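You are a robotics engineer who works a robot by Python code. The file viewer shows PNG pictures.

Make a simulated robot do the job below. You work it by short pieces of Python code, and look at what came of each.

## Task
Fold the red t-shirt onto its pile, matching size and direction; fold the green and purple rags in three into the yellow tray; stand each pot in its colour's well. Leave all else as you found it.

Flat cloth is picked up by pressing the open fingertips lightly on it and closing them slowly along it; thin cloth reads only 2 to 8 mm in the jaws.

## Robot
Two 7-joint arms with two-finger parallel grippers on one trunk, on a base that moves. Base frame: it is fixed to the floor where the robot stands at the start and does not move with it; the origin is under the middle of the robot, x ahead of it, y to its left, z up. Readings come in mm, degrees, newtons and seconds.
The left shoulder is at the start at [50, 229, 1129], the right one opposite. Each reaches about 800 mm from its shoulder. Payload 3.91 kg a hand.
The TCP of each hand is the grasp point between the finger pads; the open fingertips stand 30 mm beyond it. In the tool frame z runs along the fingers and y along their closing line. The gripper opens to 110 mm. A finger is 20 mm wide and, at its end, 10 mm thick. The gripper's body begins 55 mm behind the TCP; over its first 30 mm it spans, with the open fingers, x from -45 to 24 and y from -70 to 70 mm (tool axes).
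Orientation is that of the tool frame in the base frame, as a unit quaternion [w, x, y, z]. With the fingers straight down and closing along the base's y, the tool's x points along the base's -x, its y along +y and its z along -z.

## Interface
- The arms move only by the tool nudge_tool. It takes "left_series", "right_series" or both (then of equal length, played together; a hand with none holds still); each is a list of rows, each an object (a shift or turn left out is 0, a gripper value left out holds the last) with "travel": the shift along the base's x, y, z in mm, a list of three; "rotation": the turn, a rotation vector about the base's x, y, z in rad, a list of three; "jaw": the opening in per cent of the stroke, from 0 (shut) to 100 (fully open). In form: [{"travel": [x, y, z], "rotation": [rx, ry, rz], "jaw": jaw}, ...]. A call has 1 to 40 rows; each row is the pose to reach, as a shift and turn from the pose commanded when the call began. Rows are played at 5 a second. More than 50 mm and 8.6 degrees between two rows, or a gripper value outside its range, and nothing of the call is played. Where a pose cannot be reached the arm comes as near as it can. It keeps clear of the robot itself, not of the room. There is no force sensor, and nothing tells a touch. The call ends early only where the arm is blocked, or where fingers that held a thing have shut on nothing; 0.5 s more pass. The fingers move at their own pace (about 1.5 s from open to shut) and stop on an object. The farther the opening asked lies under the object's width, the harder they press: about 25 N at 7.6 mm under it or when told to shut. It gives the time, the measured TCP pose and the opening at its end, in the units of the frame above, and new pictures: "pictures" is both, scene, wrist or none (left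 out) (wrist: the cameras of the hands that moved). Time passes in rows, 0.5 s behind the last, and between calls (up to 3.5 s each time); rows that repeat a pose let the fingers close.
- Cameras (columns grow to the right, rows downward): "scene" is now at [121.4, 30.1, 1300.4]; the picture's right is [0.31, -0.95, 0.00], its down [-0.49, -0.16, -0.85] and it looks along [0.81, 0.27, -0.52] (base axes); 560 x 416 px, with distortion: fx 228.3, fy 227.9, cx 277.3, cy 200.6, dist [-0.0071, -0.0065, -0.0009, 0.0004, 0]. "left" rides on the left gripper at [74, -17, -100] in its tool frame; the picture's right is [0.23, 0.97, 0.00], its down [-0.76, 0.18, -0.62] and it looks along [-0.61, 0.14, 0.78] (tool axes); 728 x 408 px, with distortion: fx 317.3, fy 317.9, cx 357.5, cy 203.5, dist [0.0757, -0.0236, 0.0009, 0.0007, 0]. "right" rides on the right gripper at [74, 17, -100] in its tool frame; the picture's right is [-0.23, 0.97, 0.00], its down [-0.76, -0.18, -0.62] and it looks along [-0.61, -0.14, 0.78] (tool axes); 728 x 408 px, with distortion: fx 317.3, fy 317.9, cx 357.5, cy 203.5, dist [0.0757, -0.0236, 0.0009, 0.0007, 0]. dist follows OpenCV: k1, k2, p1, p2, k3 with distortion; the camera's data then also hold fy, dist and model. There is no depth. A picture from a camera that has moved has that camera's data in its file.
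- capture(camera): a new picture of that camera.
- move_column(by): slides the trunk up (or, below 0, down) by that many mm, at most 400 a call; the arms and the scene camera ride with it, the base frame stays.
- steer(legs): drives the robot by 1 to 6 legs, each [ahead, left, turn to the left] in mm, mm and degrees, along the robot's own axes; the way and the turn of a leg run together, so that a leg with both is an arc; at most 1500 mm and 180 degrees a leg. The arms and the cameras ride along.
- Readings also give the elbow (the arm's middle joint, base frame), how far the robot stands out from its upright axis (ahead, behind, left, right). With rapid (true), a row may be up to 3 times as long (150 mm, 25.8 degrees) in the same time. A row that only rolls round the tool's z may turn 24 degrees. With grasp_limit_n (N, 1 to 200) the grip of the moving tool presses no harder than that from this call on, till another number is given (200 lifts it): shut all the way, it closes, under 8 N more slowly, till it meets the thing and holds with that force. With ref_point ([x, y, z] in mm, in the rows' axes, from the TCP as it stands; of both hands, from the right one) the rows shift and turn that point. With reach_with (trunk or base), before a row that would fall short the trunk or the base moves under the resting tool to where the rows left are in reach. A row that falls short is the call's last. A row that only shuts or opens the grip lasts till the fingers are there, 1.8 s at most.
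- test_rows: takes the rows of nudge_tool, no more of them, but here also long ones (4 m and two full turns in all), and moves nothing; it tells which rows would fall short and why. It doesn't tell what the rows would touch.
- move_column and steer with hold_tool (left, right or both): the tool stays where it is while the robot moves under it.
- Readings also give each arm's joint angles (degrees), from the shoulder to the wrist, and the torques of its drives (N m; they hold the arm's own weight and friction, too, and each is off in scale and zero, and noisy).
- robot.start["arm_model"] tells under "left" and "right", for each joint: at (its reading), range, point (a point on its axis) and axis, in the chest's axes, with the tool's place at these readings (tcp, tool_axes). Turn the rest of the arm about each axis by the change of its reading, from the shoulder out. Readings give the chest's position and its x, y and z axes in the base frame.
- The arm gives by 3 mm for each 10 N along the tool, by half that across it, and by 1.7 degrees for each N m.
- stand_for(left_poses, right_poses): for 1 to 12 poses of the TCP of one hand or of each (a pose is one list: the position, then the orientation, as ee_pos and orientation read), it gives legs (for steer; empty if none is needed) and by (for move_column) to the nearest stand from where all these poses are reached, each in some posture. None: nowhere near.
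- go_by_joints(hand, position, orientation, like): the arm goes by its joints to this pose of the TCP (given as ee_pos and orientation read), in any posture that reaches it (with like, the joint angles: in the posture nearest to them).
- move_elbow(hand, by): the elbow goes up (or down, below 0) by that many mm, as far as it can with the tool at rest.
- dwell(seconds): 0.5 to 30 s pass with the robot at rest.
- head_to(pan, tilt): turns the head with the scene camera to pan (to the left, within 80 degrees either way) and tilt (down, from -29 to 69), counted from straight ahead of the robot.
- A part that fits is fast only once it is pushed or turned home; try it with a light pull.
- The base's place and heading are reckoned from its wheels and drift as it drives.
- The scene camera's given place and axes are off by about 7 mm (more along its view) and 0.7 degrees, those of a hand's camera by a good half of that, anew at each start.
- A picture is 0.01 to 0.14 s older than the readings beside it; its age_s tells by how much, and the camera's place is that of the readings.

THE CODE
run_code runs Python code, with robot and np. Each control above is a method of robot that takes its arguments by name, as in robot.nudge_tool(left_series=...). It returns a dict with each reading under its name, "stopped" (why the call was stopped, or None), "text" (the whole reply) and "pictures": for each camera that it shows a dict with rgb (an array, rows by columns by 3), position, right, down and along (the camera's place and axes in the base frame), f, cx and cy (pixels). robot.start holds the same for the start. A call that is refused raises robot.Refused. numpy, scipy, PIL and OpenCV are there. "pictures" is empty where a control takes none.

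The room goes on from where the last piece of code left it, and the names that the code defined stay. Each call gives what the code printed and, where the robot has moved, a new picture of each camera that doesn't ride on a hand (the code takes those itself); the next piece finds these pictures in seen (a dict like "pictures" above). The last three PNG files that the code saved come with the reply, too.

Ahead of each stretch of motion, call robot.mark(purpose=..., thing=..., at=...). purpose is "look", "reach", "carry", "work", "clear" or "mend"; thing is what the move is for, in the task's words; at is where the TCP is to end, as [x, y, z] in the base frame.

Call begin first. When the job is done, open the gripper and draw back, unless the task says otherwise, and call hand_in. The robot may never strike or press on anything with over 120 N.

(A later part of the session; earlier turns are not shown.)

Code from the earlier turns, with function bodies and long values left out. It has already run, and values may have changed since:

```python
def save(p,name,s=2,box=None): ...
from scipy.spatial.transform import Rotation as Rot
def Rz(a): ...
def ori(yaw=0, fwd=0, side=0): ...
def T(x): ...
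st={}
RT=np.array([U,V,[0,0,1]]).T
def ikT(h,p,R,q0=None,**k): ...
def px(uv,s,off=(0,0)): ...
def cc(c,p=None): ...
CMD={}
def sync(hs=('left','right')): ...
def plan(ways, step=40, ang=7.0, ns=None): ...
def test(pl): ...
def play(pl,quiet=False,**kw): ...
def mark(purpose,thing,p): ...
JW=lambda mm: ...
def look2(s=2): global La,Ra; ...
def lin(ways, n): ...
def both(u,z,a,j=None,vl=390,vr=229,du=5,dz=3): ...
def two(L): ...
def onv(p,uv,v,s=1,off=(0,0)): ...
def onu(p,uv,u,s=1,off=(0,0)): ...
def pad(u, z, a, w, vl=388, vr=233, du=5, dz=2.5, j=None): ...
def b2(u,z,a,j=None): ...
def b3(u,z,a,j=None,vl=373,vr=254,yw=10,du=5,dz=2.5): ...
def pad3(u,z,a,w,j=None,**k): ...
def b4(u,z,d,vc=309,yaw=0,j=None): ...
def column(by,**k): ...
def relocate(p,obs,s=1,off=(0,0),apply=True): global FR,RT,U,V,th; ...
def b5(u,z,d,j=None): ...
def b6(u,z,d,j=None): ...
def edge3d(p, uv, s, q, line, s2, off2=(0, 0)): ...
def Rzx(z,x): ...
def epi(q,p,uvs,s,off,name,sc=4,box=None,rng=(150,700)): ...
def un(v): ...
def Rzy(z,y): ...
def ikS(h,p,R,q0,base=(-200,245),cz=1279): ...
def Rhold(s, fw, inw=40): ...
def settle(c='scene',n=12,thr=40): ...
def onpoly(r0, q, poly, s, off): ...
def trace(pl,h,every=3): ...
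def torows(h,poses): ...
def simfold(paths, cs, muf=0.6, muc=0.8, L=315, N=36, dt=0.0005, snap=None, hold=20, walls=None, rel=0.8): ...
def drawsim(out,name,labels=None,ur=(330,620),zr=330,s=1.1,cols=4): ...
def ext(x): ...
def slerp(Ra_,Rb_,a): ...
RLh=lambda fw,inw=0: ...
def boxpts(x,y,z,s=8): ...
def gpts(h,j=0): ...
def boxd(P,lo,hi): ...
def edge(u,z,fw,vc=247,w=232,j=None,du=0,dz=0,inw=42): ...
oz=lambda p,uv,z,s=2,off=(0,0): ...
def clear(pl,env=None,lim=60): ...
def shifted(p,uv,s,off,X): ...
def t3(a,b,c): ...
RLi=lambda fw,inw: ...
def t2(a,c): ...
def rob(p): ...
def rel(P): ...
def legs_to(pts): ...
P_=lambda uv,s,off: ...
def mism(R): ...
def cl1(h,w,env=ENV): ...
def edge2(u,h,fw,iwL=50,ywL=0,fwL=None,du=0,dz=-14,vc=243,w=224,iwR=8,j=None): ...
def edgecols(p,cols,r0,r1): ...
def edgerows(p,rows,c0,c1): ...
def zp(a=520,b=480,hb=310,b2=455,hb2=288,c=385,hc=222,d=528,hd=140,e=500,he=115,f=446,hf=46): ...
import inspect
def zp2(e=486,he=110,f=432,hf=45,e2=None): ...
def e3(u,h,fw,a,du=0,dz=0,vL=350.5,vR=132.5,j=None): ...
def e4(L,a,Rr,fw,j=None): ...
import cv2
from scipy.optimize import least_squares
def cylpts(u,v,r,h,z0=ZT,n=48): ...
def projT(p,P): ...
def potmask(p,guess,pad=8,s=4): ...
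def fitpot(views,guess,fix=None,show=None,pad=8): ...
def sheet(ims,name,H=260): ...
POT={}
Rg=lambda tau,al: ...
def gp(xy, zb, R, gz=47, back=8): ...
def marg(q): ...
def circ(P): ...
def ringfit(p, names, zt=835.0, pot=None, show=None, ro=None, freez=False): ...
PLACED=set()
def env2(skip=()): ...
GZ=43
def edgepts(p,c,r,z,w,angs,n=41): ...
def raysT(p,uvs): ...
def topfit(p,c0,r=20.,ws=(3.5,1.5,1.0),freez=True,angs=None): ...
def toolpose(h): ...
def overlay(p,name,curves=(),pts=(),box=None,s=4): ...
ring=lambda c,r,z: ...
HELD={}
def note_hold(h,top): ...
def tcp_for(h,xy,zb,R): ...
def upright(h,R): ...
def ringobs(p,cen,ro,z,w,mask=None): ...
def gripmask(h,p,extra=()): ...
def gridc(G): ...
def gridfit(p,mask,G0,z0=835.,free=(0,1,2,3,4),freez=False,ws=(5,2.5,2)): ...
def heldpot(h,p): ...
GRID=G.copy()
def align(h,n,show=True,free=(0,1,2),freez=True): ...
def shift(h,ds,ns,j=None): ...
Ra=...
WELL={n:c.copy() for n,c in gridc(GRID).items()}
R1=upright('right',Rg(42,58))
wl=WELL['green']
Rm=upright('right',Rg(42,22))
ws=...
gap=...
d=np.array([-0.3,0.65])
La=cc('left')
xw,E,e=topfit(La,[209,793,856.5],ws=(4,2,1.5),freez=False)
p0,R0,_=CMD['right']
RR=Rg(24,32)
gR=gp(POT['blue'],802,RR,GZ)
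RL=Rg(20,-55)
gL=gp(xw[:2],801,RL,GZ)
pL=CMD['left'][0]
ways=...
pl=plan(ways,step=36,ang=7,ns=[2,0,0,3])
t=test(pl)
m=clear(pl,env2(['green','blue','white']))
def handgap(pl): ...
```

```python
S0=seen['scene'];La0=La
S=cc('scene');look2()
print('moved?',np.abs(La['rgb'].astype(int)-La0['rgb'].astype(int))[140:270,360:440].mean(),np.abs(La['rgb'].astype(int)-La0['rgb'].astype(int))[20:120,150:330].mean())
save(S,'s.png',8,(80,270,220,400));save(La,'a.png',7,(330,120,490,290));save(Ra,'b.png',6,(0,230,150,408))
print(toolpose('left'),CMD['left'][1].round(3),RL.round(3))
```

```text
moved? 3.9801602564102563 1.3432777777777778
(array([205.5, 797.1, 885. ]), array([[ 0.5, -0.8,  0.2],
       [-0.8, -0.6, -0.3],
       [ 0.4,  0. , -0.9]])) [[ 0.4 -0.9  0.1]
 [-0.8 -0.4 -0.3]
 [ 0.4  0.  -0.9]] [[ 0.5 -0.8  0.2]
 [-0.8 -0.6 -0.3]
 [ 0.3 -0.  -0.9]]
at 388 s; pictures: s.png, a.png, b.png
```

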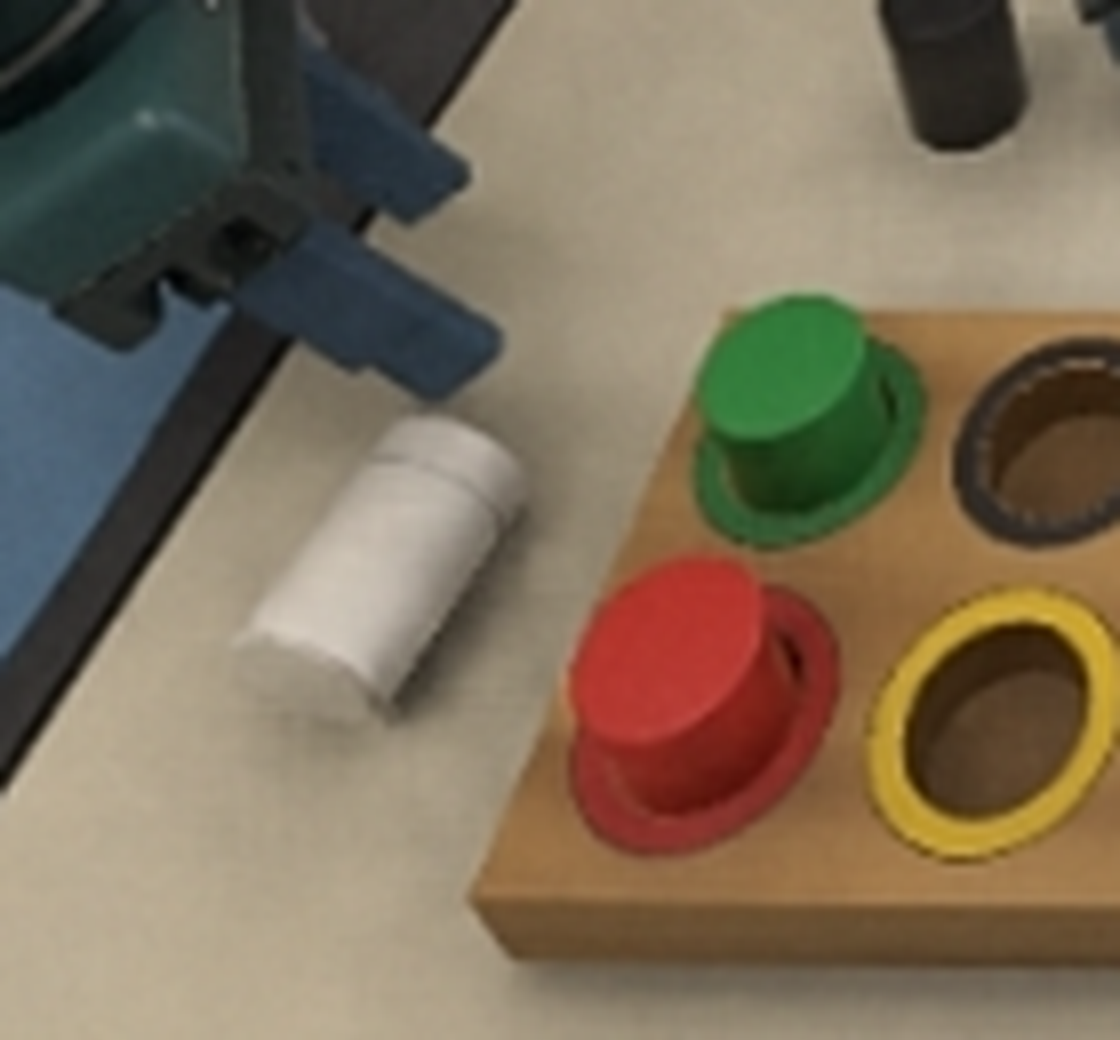

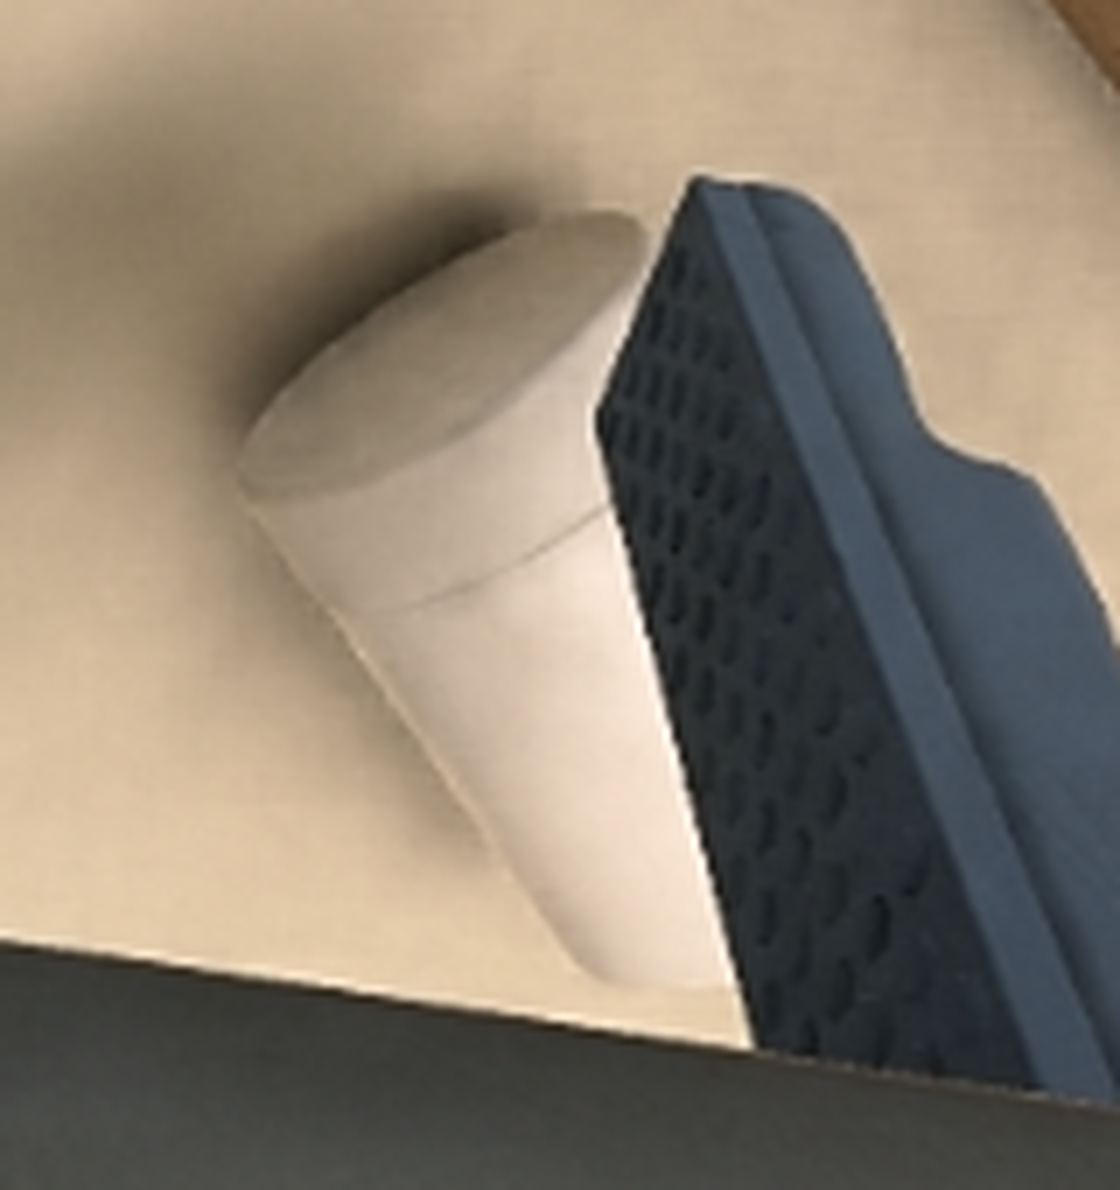

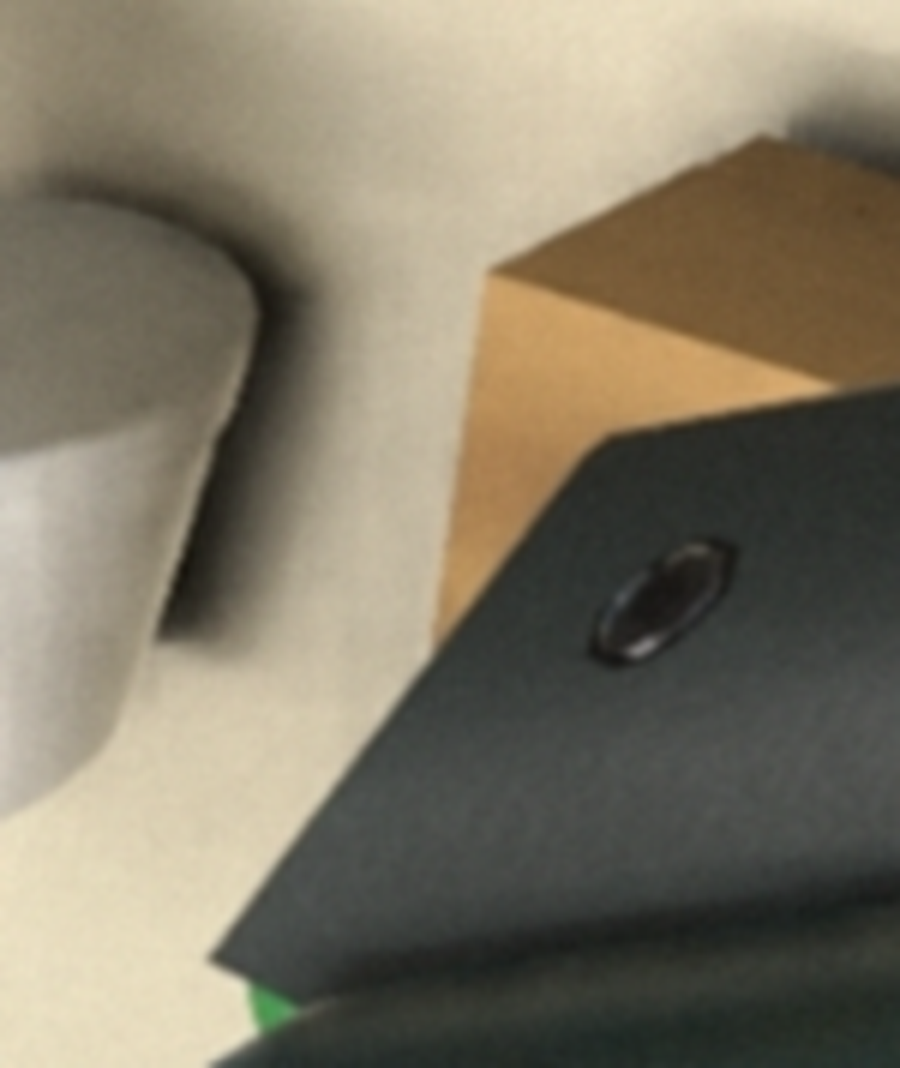

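```python
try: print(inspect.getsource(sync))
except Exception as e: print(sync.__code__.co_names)
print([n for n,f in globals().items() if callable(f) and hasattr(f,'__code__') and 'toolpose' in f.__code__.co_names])
print(CMD['left'][0],CMD['right'][0])
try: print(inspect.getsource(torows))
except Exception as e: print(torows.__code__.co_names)
mk=gripmask('left',La,[cylpts(*WELL[k],22.5,33,835) for k in PLACED]);G,z,obs,res=gridfit(La,mk,GRID,free=(0,1,2),freez=True,ws=(7,3,2));print(G.round(2).tolist(),z,res,GRID.round(2).tolist())
```

```text
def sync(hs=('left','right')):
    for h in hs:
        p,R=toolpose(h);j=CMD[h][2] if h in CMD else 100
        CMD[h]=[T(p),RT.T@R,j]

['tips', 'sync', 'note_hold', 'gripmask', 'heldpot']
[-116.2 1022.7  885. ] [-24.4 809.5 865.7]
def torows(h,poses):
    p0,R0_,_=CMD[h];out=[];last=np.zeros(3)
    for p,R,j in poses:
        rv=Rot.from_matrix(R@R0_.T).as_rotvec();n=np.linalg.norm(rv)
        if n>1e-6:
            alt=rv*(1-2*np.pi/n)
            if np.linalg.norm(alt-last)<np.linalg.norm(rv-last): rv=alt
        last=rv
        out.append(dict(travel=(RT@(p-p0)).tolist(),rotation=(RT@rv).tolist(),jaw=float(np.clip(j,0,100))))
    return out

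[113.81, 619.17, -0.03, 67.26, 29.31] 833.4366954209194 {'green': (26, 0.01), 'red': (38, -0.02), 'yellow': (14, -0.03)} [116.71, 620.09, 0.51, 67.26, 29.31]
at 388 s; pictures: none, as the robot has not moved
```

```python
def toolpose(h):
    q=st[h+'_orientation'];return np.array(st[h+'_ee_pos'],float),Rot.from_quat([q[1],q[2],q[3],q[0]]).as_matrix()
def toolT(h):
    p,R=toolpose(h);return T(p),RT.T@R
def note_hold(h,top,ax=(0,0,1.)):
    p,R=toolT(h);HELD[h]=dict(top=R.T@(np.array(top)-p),ax=R.T@np.array(ax,float),dz=55.)
def gripmask(h,p,extra=()):
    m=np.zeros(p['rgb'].shape[:2],np.uint8);pp,R=toolT(h);o=st[h+'_width']/2
    for s in(1,-1):
        P=np.array([[x,s*y,z] for x in(-11,11) for y in(o-1,o+12) for z in(31,10)]+[[x,s*y,z] for x in(-13,13) for y in(o-1,o+19) for z in(14,-55)])
        cv2.fillConvexPoly(m,cv2.convexHull(projT(p,P@R.T+pp).round().astype(np.int32)),1)
    poly=[(30,392),(98,298),(600,214),(690,300),(728,370),(728,408),(30,408)] if h=='right' else [(0,298),(85,218),(642,297),(722,398),(722,408),(0,408)]
    cv2.fillPoly(m,[np.array(poly,np.int32)],1)
    for P in extra: cv2.fillConvexPoly(m,cv2.convexHull(projT(p,P).round().astype(np.int32)),1)
    return m
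def heldpot(h,p):
    pp,R=toolT(h);x,E,e=topfit(p,pp+R@HELD[h]['top'],ws=(1.6,1.0,0.8));ax=R@HELD[h]['ax'];return x,x-ax*55,ax,e
sync();print({h:(c[0].round(1),c[1].round(2).tolist(),round(c[2],1)) for h,c in CMD.items()})
assert np.linalg.norm(CMD['right'][0]-[328,600,866])<3 and np.linalg.norm(CMD['left'][0]-[205.5,797,885])<3
p0,R0,_=CMD['right']
mark('reach','blue pot',p0)
play({'right':[(p0,R0,0)]},grasp_limit_n=15)
Ra=cc('right');x,E,e=topfit(Ra,[336.1,604.9,858.9]);print(x.round(2),e);note_hold('right',x)
R1=upright('right',Rg(24,35));wl=WELL['blue']
ws=[(tcp_for('right',(318,600),830,R0),R0,None),(tcp_for('right',(230,570),858,R1),R1,None),(tcp_for('right',wl+[22,2],858,R1),R1,None),(tcp_for('right',wl,844,R1),R1,None)]
pl=plan({'right':ws},step=30,ang=8,ns=[2,0,0,3])
t=test(pl);m=clear(pl,env2(['blue','white']));trace(pl,'right',3)
if 'every row' in t['text'] and m>=10 and 38<st['right_width']<41:
    mark('carry','blue pot',tcp_for('right',wl,811,R1))
    play(pl)
    La=cc('left');save(La,'a.png',2)
    d,gap=align('right','blue')
```

```text
{'left': (array([205.5, 797.1, 885. ]), [[0.54, -0.82, 0.17], [-0.76, -0.57, -0.31], [0.35, 0.04, -0.93]], np.float64(50.0)), 'right': (array([328.1, 600. , 865.7]), [[0.78, 0.53, 0.34], [0.48, -0.85, 0.21], [0.4, 0.0, -0.91]], np.float64(50.0))}
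t 390.0 stopped None base [179.7, 253.0, 8.4] chest [177.5, 255.1, 1129.2] out [600.0, 300.0, 590.0, 300.0]
  left T [204.6 798.7 886.5] w 55.6 q [  94.7   75.4 -107.7  111.6  -84.5   58.   -22.2] el [ -77.5 1014.7 1130.9] tq [11.6 -1.1  7.2 -0.   0.1 -0.4  0. ]
  right T [327.7 600.6 866.1] w 39.8 q [  80.1   -2.   -92.6   64.7 -113.2   64.7   39.6] el [ 128.9  292.7 1074.9] tq [16.5 -1.2  5.2  0.8 -0.3 -0.3 -0.1]
  err {'right': array([-0.4,  0.6,  0.4])}
[335.4 605.3 859. ] 0.07379898084577263
13 rows: every row is in reach
right {'shelf': (40, 2)}
3 [  84.    3.  -91.   78. -113.   70.   46.] 0.0 el [ 133.  264. 1094.] wr [ 229.  548. 1075.]
6 [  85.   11.  -91.  100. -115.   75.   56.] 0.0 el [ 131.  221. 1103.] wr [ 159.  521. 1094.]
9 [  85.   13.  -92.  115. -118.   80.   70.] 0.0 el [ 129.  210. 1102.] wr [  85.  507. 1094.]
12 [  84.   12.  -94.  121. -121.   82.   76.] 0.0 el [ 129.  214. 1096.] wr [  50.  504. 1086.]
13 [  83.   12.  -95.  122. -122.   82.   77.] 0.0 el [ 129.  215. 1092.] wr [  47.  503. 1080.]
t 393.1 stopped None base [179.7, 253.0, 8.4] chest [177.3, 255.0, 1130.8] out [490.0, 300.0, 590.0, 330.0]
  left T [204.6 798.6 886.5] w 55.6 q [  94.5   75.3 -107.8  111.5  -84.6   57.8  -22.3] el [ -77.5 1014.7 1132.1] tq [11.6 -0.2  7.3 -0.1  0.1 -0.4  0. ]
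  right T [108.9 549.1 907. ] w 39.8 q [  83.3   12.1  -94.9  121.7 -122.2   82.1   76.9] el [ 129.2  215.7 1093.1] tq [12.3 -0.1  5.8  0.7 -0.5 -0.1 -0.1]
  err {'right': array([-0.9,  1.4,  0.9])}
pot bottom [116.36, 554.21, 845.13] axis [-0.0, -0.001] e 0.09 | well [116.57, 551.65] z 834.84 ang 0.45 {'black': (24, -0.0), 'white': (40, -0.04), 'red': (33, -0.07), 'yellow': (47, -0.08), 'blue': (14, 0.01)} | corr [0.21, -2.55] gap 10.3
at 393 s; pictures: scene, a.png, b.png
```

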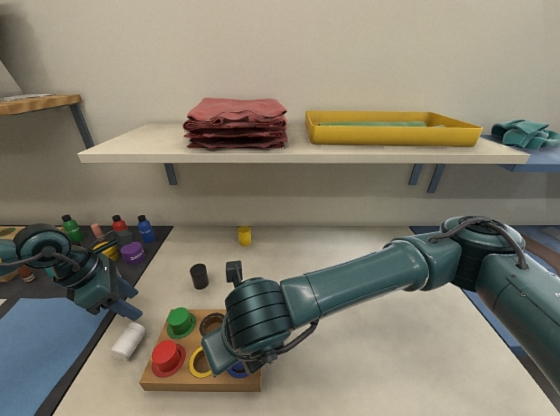

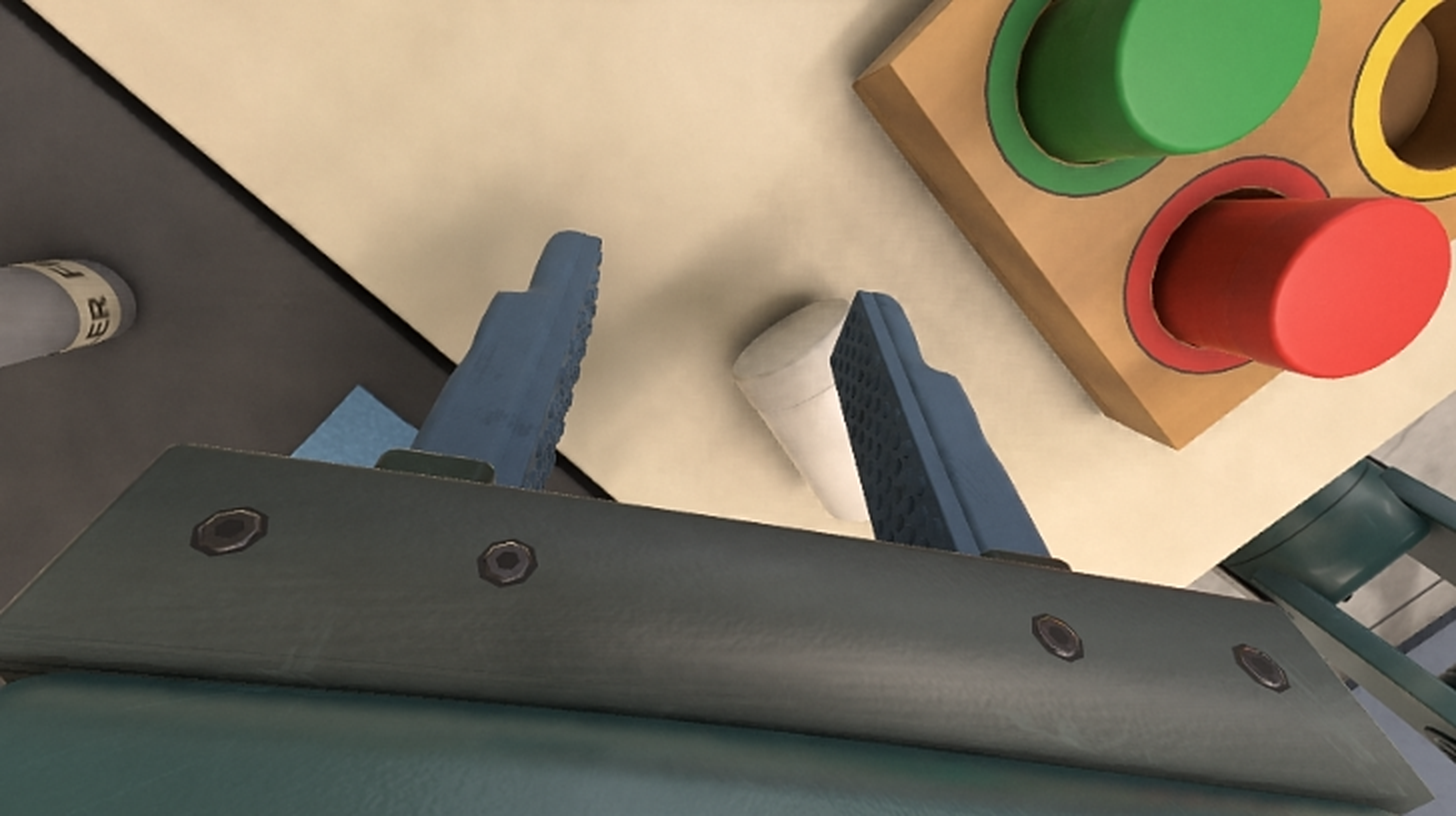

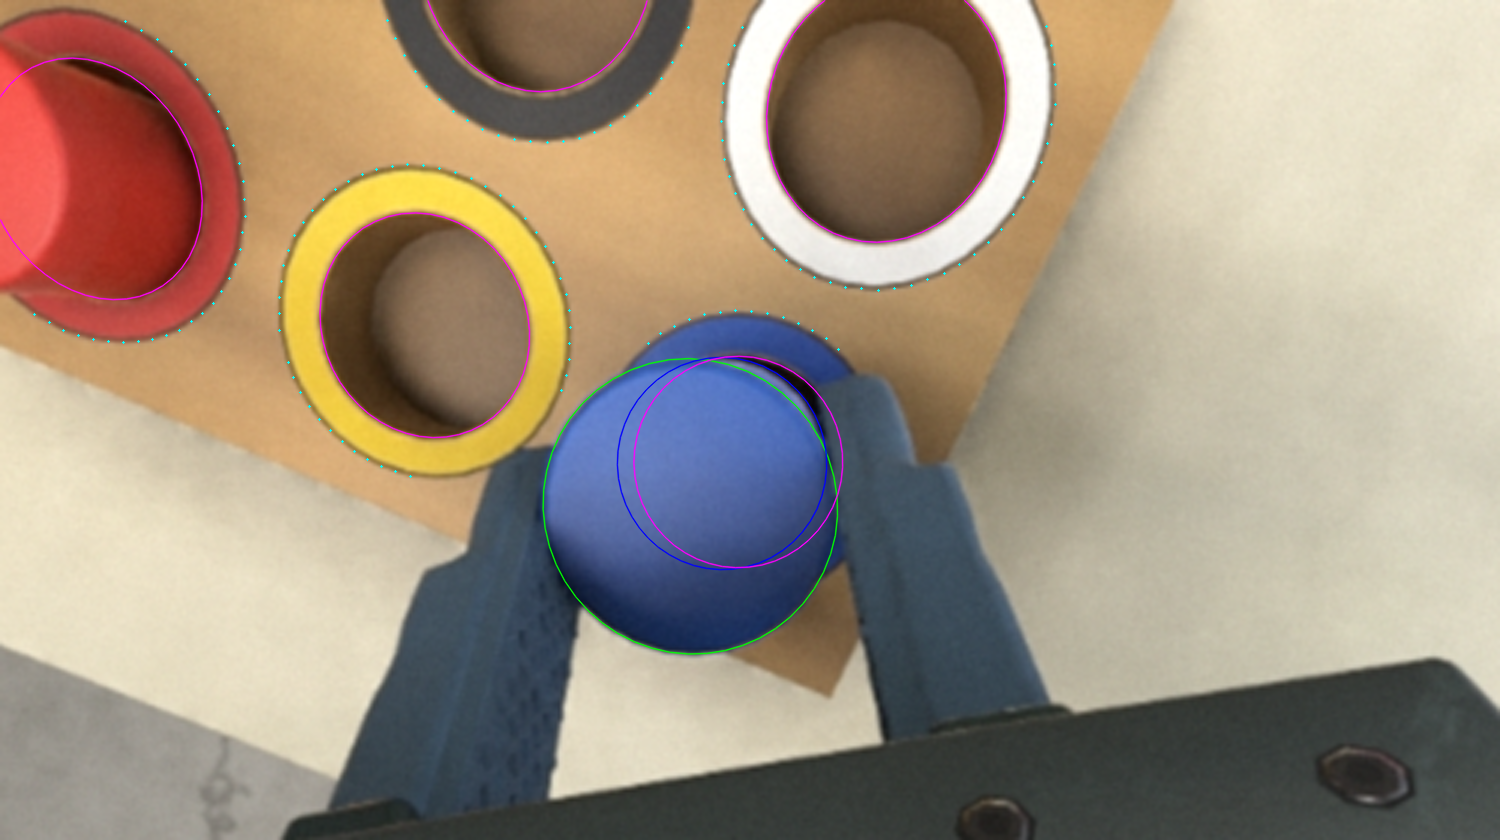

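```python
play(shift('right',[[d[0],d[1]+0.3,-(gap-3.5)]],[2]),quiet=True)
d,gap=align('right','blue',show=False)
if np.linalg.norm(d)<1.5 and gap>1:
    play(shift('right',[[d[0],d[1],-(gap-1.5)],[d[0],d[1],-(gap+4)],[d[0],d[1],-(gap+22)]],[1,2,3]))
    align('right','blue')
```

```text
pot bottom [116.29, 551.89, 837.55] axis [-0.0, -0.001] e 0.07 | well [116.54, 551.48] z 834.55 ang 0.45 {'black': (22, 0.01), 'white': (38, -0.02), 'red': (31, -0.06), 'yellow': (52, -0.06), 'blue': (17, 0.01)} | corr [0.24, -0.41] gap 3.0
t 395.5 stopped None base [179.7, 253.0, 8.4] chest [177.3, 255.0, 1130.8] out [490.0, 300.0, 590.0, 340.0]
  left T [204.6 798.6 886.4] w 55.6 q [  94.5   75.3 -107.8  111.5  -84.6   57.8  -22.3] el [ -77.5 1014.7 1132.1] tq [11.5 -0.7  7.2  0.1  0.1 -0.4  0. ]
  right T [109.7 546.1 874.7] w 39.8 q [  80.    12.7  -98.5  120.7 -127.3   79.7   77. ] el [ 125.7  212.2 1074.2] tq [11.5 -0.3  5.2  1.3 -0.5 -0.1 -0. ]
  err {'right': array([-0.6,  1. ,  0.4])}
pot bottom [117.03, 550.73, 812.48] axis [-0.0, -0.001] e 0.29 | well [116.9, 551.65] z 834.54 ang 0.42 {'black': (16, 0.0), 'white': (34, -0.04), 'red': (27, -0.04), 'yellow': (55, -0.04), 'blue': (20, -0.01)} | corr [-0.13, 0.93] gap -22.1
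at 396 s; pictures: scene, b.png
```

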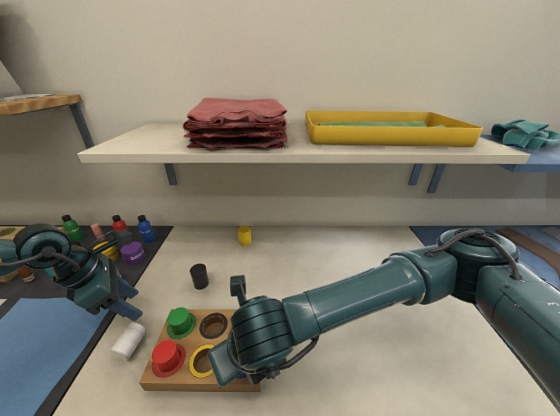

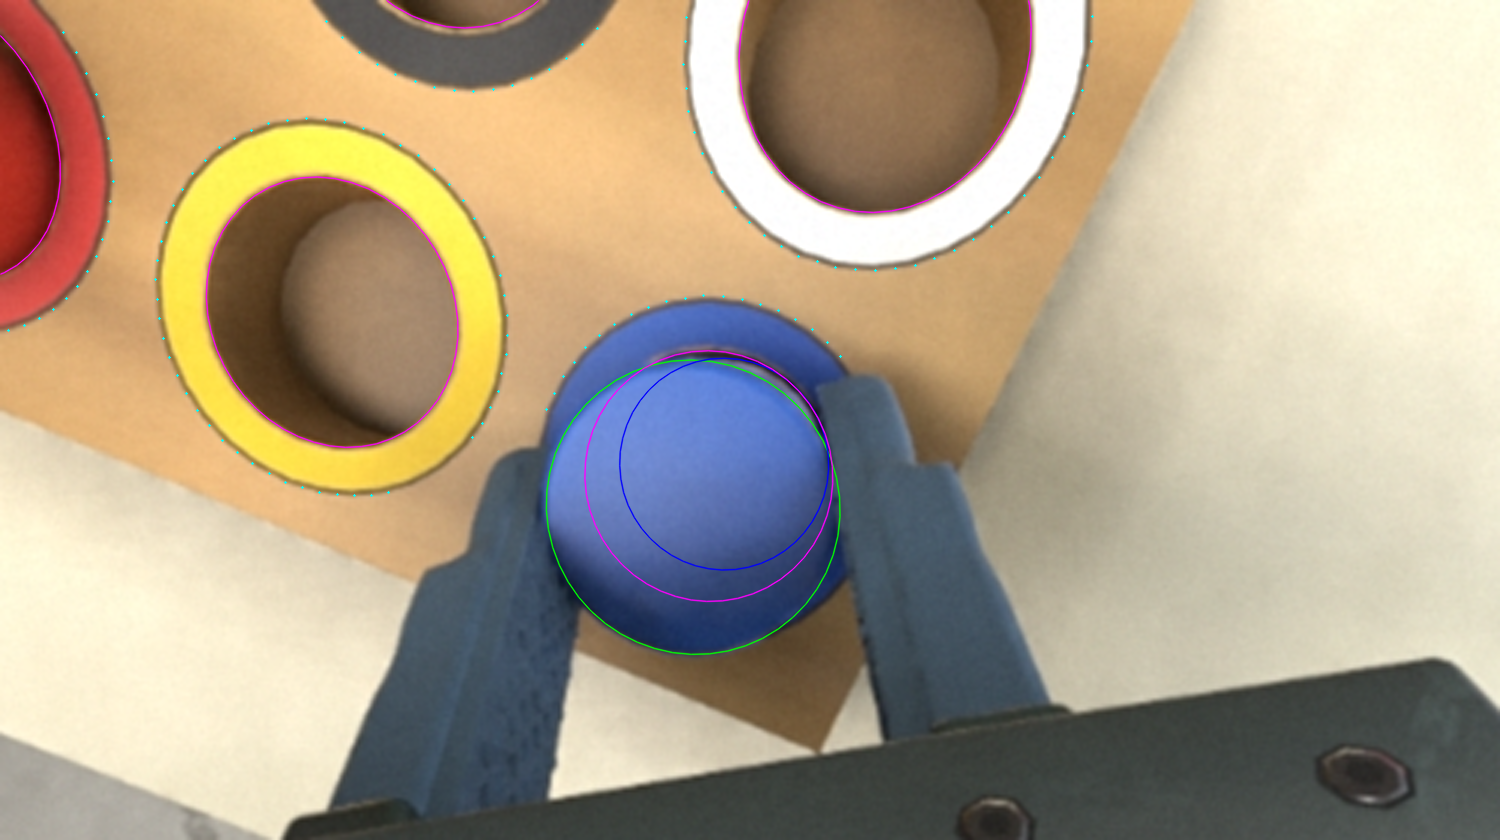

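```python
p0,R0,_=CMD['right']
mark('clear','blue pot',np.array([130,230,1010.]))
play(lin({'right':[(p0+[0,0,-2],R0,None),(p0+[0,0,-2],R0,JW(50))]},[1,1]),quiet=True);PLACED.add('blue')
pl=plan({'right':[(p0+[-3,-4,40],R0,JW(54)),([130,380,985],Rg(18,25),JW(80)),([150,200,1010],Rg(15,10),100)]},step=38,ns=[2,0,0])
t=test(pl);m=clear(pl,env2(['blue','white']))
if 'every row' in t['text'] and m>=10: play(pl)
S=cc('scene');La=cc('left')
save(S,'s.png',8,(80,270,280,400));save(La,'a.png',7,(330,120,490,290))
```

```text
12 rows: every row is in reach
right {'block': (56, 1)}
t 399.2 stopped None base [179.7, 253.0, 8.4] chest [177.5, 255.3, 1132.7] out [490.0, 300.0, 590.0, 590.0]
  left T [204.7 798.3 886.6] w 55.6 q [  91.6   75.4 -104.8  111.5  -85.3   58.2  -22.1] el [ -77.4 1014.7 1130. ] tq [11.8 -0.6  7.3  0.1  0.1 -0.3  0.1]
  right T [ 148.9  201.3 1010.2] w 110.0 q [ 90.2  77.2 -76.6 130.7 -91.3  89.   43.2] el [ -87.7  -36.4 1138. ] tq [ 8.9 -0.3  4.7 -0.4 -0.3 -0.1 -0.1]
  err {'right': array([-1.1,  1.3,  0.2])}
at 399 s; pictures: scene, s.png, a.png
```

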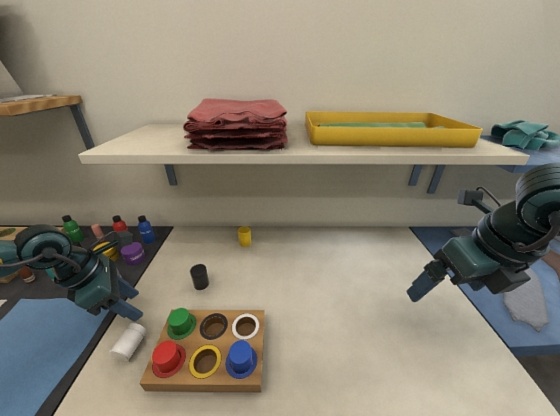

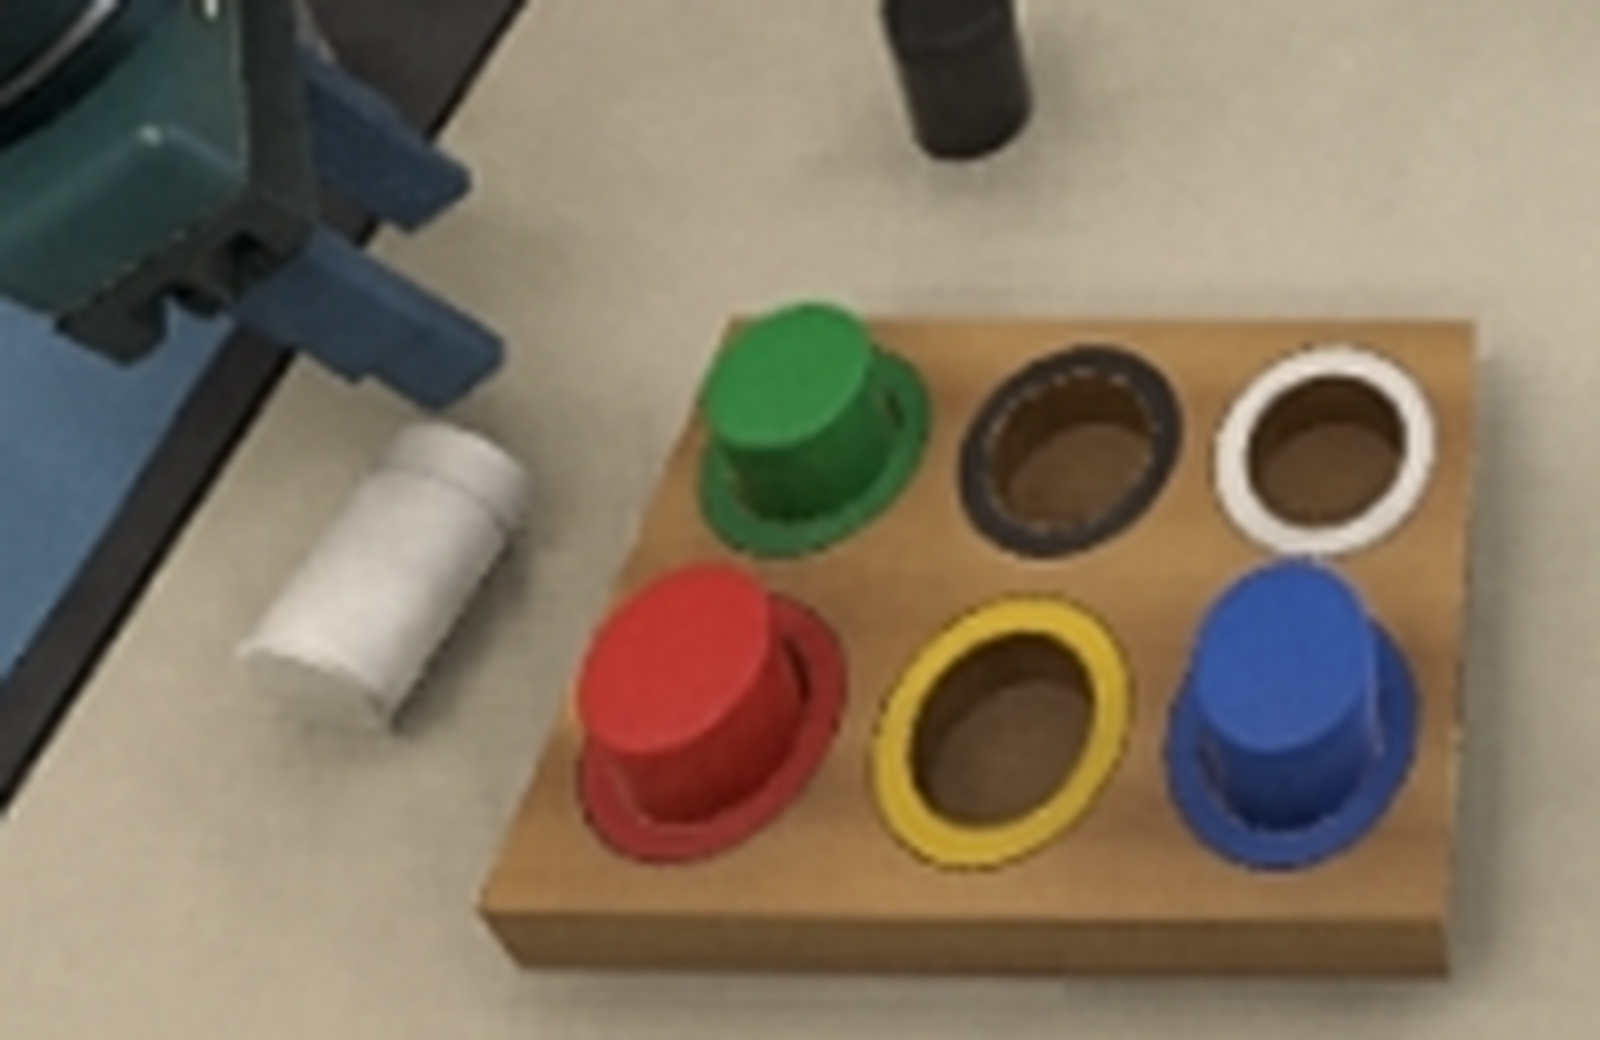

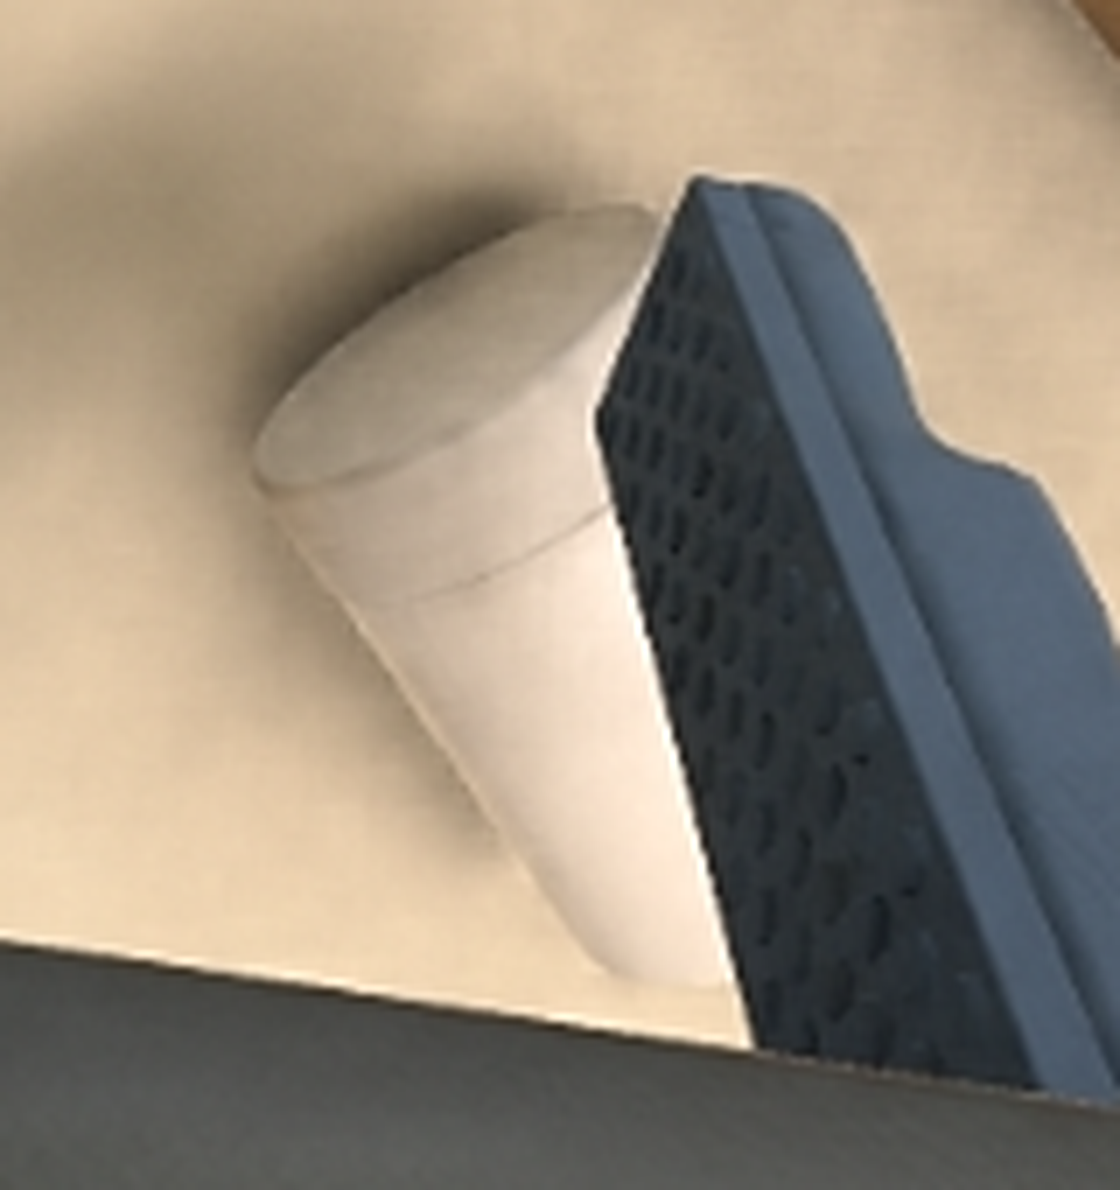

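```python
def cyl3(top,ax,r=20,L=55,n=72):
    ax=un(np.array(ax,float));e1=un(np.cross(ax,[0.3,0.2,1.]));e2=np.cross(ax,e1);a=np.linspace(0,2*np.pi,n,endpoint=False)
    c=np.array(top)+r*(np.cos(a)[:,None]*e1+np.sin(a)[:,None]*e2);return c,c-ax*L
def polyd(P,q):
    A=P;Bq=np.roll(P,-1,0);e=Bq-A;t=np.clip(((q[:,None]-A)*e).sum(2)/(e*e).sum(1),0,1);return np.linalg.norm(q[:,None]-A-t[...,None]*e,axis=2).min(1)
def hullof(p,top,ax):
    uv=projT(p,np.concatenate(cyl3(top,ax)));return cv2.convexHull(uv.astype(np.float32))[:,0].astype(float)
face=np.array([px(u,7,(330,120)) for u in[(250,460),(300,378),(400,303),(520,230),(610,203),(560,362),(440,448),(300,497)]])
sil=np.array([px(u,7,(330,120)) for u in[(340,605),(450,775),(580,945),(640,985),(720,988)]])
silS=np.array([px(u,8,(80,270)) for u in[(430,420),(500,445),(530,490),(460,590),(395,700),(240,655),(310,555),(370,470)]])
def f(y):
    top=[y[0],y[1],y[3]];ax=[np.cos(np.radians(y[2])),np.sin(np.radians(y[2])),0]
    return np.r_[polyd(projT(La,cyl3(top,ax)[0]),face),polyd(hullof(La,top,ax),sil),(y[3]-820)*0.3]
sl=least_squares(f,[175,780,0,820.]);print(sl.x.round(1),np.abs(sl.fun).max());yw=sl.x
sl=least_squares(lambda y:polyd(hullof(S,[y[0],y[1],821],[np.cos(np.radians(y[2])),np.sin(np.radians(y[2])),0]),silS),yw[:3]);print('scene',sl.x.round(1),np.abs(sl.fun).max())
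ax=np.array([np.cos(np.radians(yw[2])),np.sin(np.radians(yw[2])),0]);top=np.array([yw[0],yw[1],yw[3]])
overlay(La,'a.png',[(c,(0,255,0)) for c in cyl3(top,ax)],box=(330,120,490,290),s=5)
for beta in(30,35,40,45):
    R=Rz(yw[2])@ori(180,-beta);g=top-ax*12-R[:,2]*22
    q,e,el,wr=ikT('left',g,R);print(beta,g.round(0),q.round(0),round(e,1),'el',el.round(0),'wr',wr.round(0),end=' ');clear({'left':[(g,R,JW(60))]},env2(['white']),lim=40)
    for al in(-20,-40,-60):
        R=Rg(90-beta,al);g=gp(WELL['white'],811,R,43);q,e,el,wr=ikT('left',g,R,[70,50,-85,120,-120,60,20]);print('    put',al,q.round(0),round(e,1),'el',el.round(0),end=' ');clear({'left':[(g,R,JW(50))]},env2(['white']),lim=40)
```

```text
[181.8 784.2  -9.  821.4] 0.8186983858216975
scene [181.3 787.4  -9. ] 2.1291916839893252
30 [181. 784. 840.] [  91.   46. -116.   87.  -73.   91.   28.] 0.0 el [  54.  931. 1130.] wr [ 275.  769. 1005.] left {'table': (34, 1), 'block': (8, 1), 'green': (16, 1)}
    put -20 [ -25.  -23.   -7.  134. -164.   56.  -41.] 27.2 el [-278.  597.  867.] left {'block': (18, 1), 'red': (20, 1), 'green': (37, 1), 'blue': (-1, 1)}
    put -40 [  10.   42.  -43.  133. -164.   48.   25.] 0.1 el [-119.  917.  899.] left {'block': (18, 1), 'red': (18, 1), 'green': (10, 1), 'blue': (-2, 1)}
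    put -60 [  49.   59.  -80.  125. -138.   21.   18.] 0.0 el [ -39.  976. 1020.] left {'block': (18, 1), 'red': (6, 1), 'green': (10, 1), 'blue': (-2, 1)}
35 [182. 784. 839.] [  90.   43. -116.   82.  -70.   95.   26.] 0.0 el [  65.  918. 1125.] wr [290. 767. 995.] left {'table': (33, 1), 'block': (7, 1), 'green': (15, 1)}
    put -20 [ 112.    4. -147.  134. -164.   73.  144.] 18.1 el [ 119.  732. 1235.] left {'block': (23, 1), 'red': (24, 1), 'green': (38, 1), 'blue': (2, 1)}
    put -40 [  29.   49.  -62.  133. -164.   52.   41.] 0.0 el [-60. 943. 949.] left {'block': (23, 1), 'red': (26, 1), 'green': (16, 1), 'blue': (-1, 1)}
    put -60 [  54.   58.  -83.  126. -135.   28.   18.] 0.0 el [ -26.  973. 1028.] left {'block': (23, 1), 'red': (16, 1), 'green': (18, 1), 'blue': (-2, 1)}
40 [184. 784. 838.] [  89.   40. -117.   77.  -67.  100.   24.] 0.0 el [  75.  905. 1118.] wr [304. 765. 984.] left {'table': (31, 1), 'block': (7, 1), 'green': (15, 1)}
    put -20 [ 108.   17. -141.  134. -164.   68.  129.] 7.5 el [ 117.  797. 1209.] left {'block': (25, 1), 'red': (29, 1), 'green': (39, 1), 'blue': (3, 1)}
    put -40 [  47.   51.  -77.  133. -160.   54.   50.] 0.0 el [-17. 948. 993.] left {'block': (25, 1), 'red': (34, 1), 'green': (22, 1), 'blue': (0, 1)}
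    put -60 [  58.   57.  -84.  126. -131.   34.   18.] 0.0 el [ -14.  967. 1035.] left {'block': (25, 1), 'red': (25, 1), 'green': (25, 1), 'blue': (-1, 1)}
45 [185. 784. 837.] [  87.   37. -117.   71.  -65.  104.   22.] 0.0 el [  84.  892. 1109.] wr [318. 762. 971.] left {'table': (29, 1), 'block': (6, 1), 'green': (14, 1)}
    put -20 [  59.   40.  -90.  133. -164.   79.   77.] 0.0 el [  41.  905. 1006.] left {'block': (27, 1), 'red': (34, 1), 'blue': (9, 1)}
    put -40 [  53.   50.  -80.  132. -152.   59.   49.] 0.0 el [   0.  942. 1004.] left {'block': (27, 1), 'green': (28, 1), 'blue': (2, 1)}
    put -60 [  61.   55.  -85.  126. -127.   41.   18.] 0.0 el [  -1.  961. 1040.] left {'block': (27, 1), 'red': (34, 1), 'green': (30, 1), 'blue': (2, 1)}
at 399 s; pictures: a.png
```

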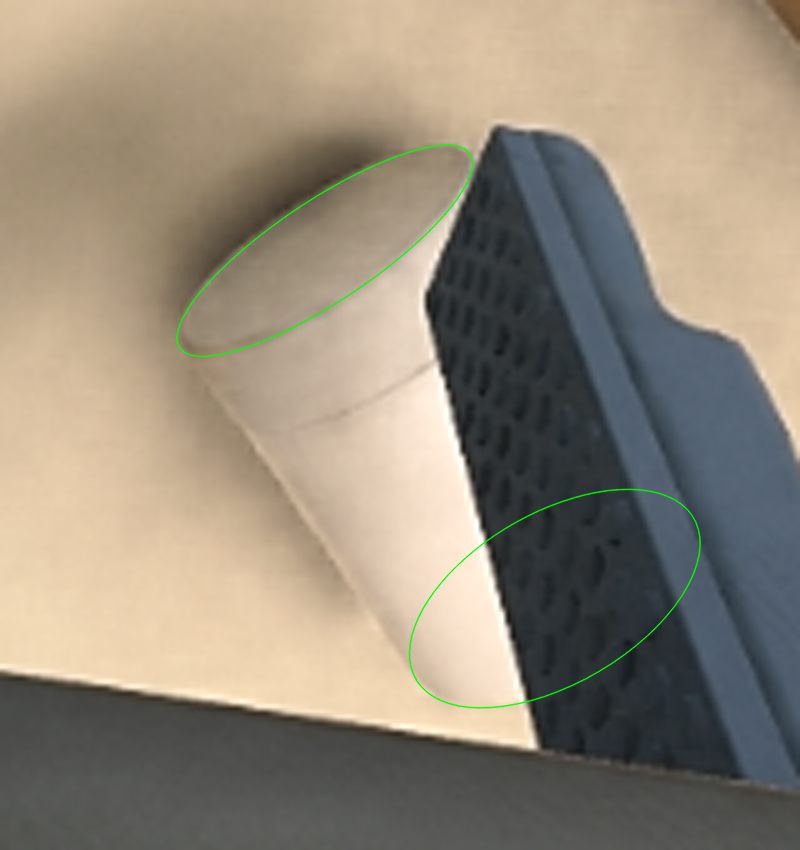

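```python
def gpts2(h,j):
    cy=-17 if h=='left' else 17;o=j*1.1/2
    P=[boxpts((-25,25),(-72,72),(-120,-55)),boxpts((-46,-25),(-22,22),(-100,-55)),boxpts((55,100),(cy-22,cy+22),(-140,-90)),boxpts((-40,40),(-40,40),(-230,-120))]
    for s in(1,-1):
        P.append(np.array([[x,s*y,z] for x in(-10,0,10) for z in np.arange(15,31,5) for y in(o,o+10)]+[[x,s*y,z] for x in(-12,0,12) for z in np.arange(-55,16,5) for y in(o,o+14+(15-z)*0.08)]))
    return np.concatenate(P)
def clear2(pl,skip=(),lim=40):
    m=1e9;E=env2(list(POT))
    for h,rows in pl.items():
        best={}
        for i,(p,R,j) in enumerate(rows):
            P=gpts2(h,j)@R.T+p;ds={n:boxd(P,lo,hi) for n,(lo,hi) in E.items()}
            for n in POT:
                if n in skip: continue
                c,top=(WELL[n],866) if n in PLACED else (POT[n][:2],857)
                ds[n]=np.hypot(np.maximum(np.linalg.norm(P[:,:2]-c,axis=1)-20,0),np.maximum(P[:,2]-top,0)).min()
            for n,d in ds.items():
                if n not in best or d<best[n][0]: best[n]=(round(float(d)),i+1)
        print(h,{n:v for n,v in best.items() if v[0]<lim});m=min(m,min(v[0] for v in best.values()))
    return m
Rw=Rz(yw[2])@ori(180,-45);gw=top-ax*12-Rw[:,2]*22
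for al in(-60,-75,-90):
    R=Rg(45,al);g=gp(WELL['white'],811,R,43);q,e,el,wr=ikT('left',g,R,[70,50,-85,120,-120,60,20]);print('put',al,q.round(0),end=' ');clear2({'left':[(g,R,JW(48))]},['white'])
clear2({'left':[(gw,Rw,JW(60))]},['white'])
p0,R0,_=CMD['left']
ws=[([222,796,896],slerp(R0,Rw,0.5),JW(60)),(gw-Rw[:,2]*48,Rw,JW(62))]
pl=plan({'left':ws},step=20,ang=6)
t=test(pl);m=clear2(pl,['white']);trace(pl,'left',3)
print([round(float((p+30*R[:,2])[2])) for p,R,j in pl['left']])
if 'every row' in t['text'] and m>=15:
    mark('mend','white pot',gw)
    play(pl);La=cc('left');save(La,'a.png',2)
```

```text
put -60 [  61.   55.  -85.  126. -127.   41.   18.] left {'block': (6, 1), 'red': (38, 1), 'green': (34, 1), 'blue': (0, 1)}
put -75 [  62.   54.  -83.  119. -101.   40.  -16.] left {'block': (6, 1), 'red': (36, 1), 'green': (25, 1), 'blue': (7, 1)}
put -90 [ 56.  50. -72. 110. -84.  52. -43.] left {'block': (6, 1), 'green': (27, 1), 'blue': (10, 1)}
left {'table': (8, 1), 'block': (6, 1), 'green': (18, 1)}
14 rows: every row is in reach
left {'shelf': (33, 5), 'block': (13, 14), 'green': (30, 14)}
3 [  95.   66. -106.  104.  -83.   73.   -9.] 0.0 el [ -29.  994. 1140.] wr [ 215.  828. 1081.]
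6 [  96.   56. -108.   95.  -79.   85.    1.] 0.0 el [  13.  967. 1147.] wr [ 257.  803. 1082.]
9 [  95.   48. -110.   85.  -74.   95.    8.] 0.0 el [  49.  936. 1147.] wr [ 296.  783. 1068.]
12 [  92.   39. -113.   72.  -69.  104.   15.] 0.0 el [  80.  898. 1134.] wr [ 331.  766. 1035.]
14 [  88.   33. -114.   63.  -65.  110.   19.] 0.0 el [  97.  871. 1117.] wr [ 351.  757. 1005.]
[860, 862, 864, 865, 866, 866, 867, 867, 866, 864, 861, 858, 854, 850]
at 399 s; pictures: scene
```

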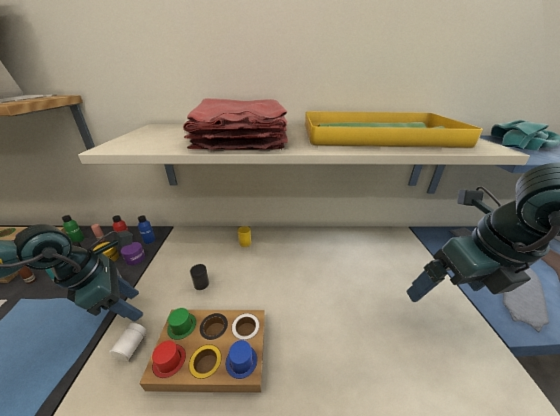

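```python
ws=[([220,796,888],slerp(R0,Rw,0.5),JW(58)),(gw-Rw[:,2]*48+[0,2,0],Rw,JW(60))]
pl=plan({'left':ws},step=20,ang=6)
t=test(pl);m=clear2(pl,['white'])
if 'every row' in t['text'] and m>=10:
    mark('mend','white pot',gw)
    play(pl);La=cc('left');save(La,'a.png',2)
    overlay(La,'b.png',[(c,(0,255,0)) for c in cyl3(top,ax)],box=(260,40,480,240),s=5)
```

```text
14 rows: every row is in reach
left {'block': (15, 14), 'bottles': (39, 11), 'green': (33, 14)}
t 402.6 stopped None base [179.7, 253.0, 8.4] chest [177.3, 255.1, 1130.5] out [630.0, 300.0, 450.0, 590.0]
  left T [218.  781.4 872.7] w 58.7 q [  89.4   32.9 -114.8   63.5  -65.2  110.2   18.6] el [  95.4  873.4 1119.1] tq [20.8 -0.6  5.4 -1.4  0.3  0.7  0.1]
  right T [ 148.8  201.2 1010.3] w 110.0 q [ 90.5  77.1 -76.5 130.7 -91.1  89.4  43.2] el [ -87.6  -35.6 1136. ] tq [ 8.3  0.4  5.1 -0.7 -0.2 -0.1 -0.1]
  err {'left': array([-0.8,  1.1,  1.8])}
at 403 s; pictures: scene, a.png, b.png
```

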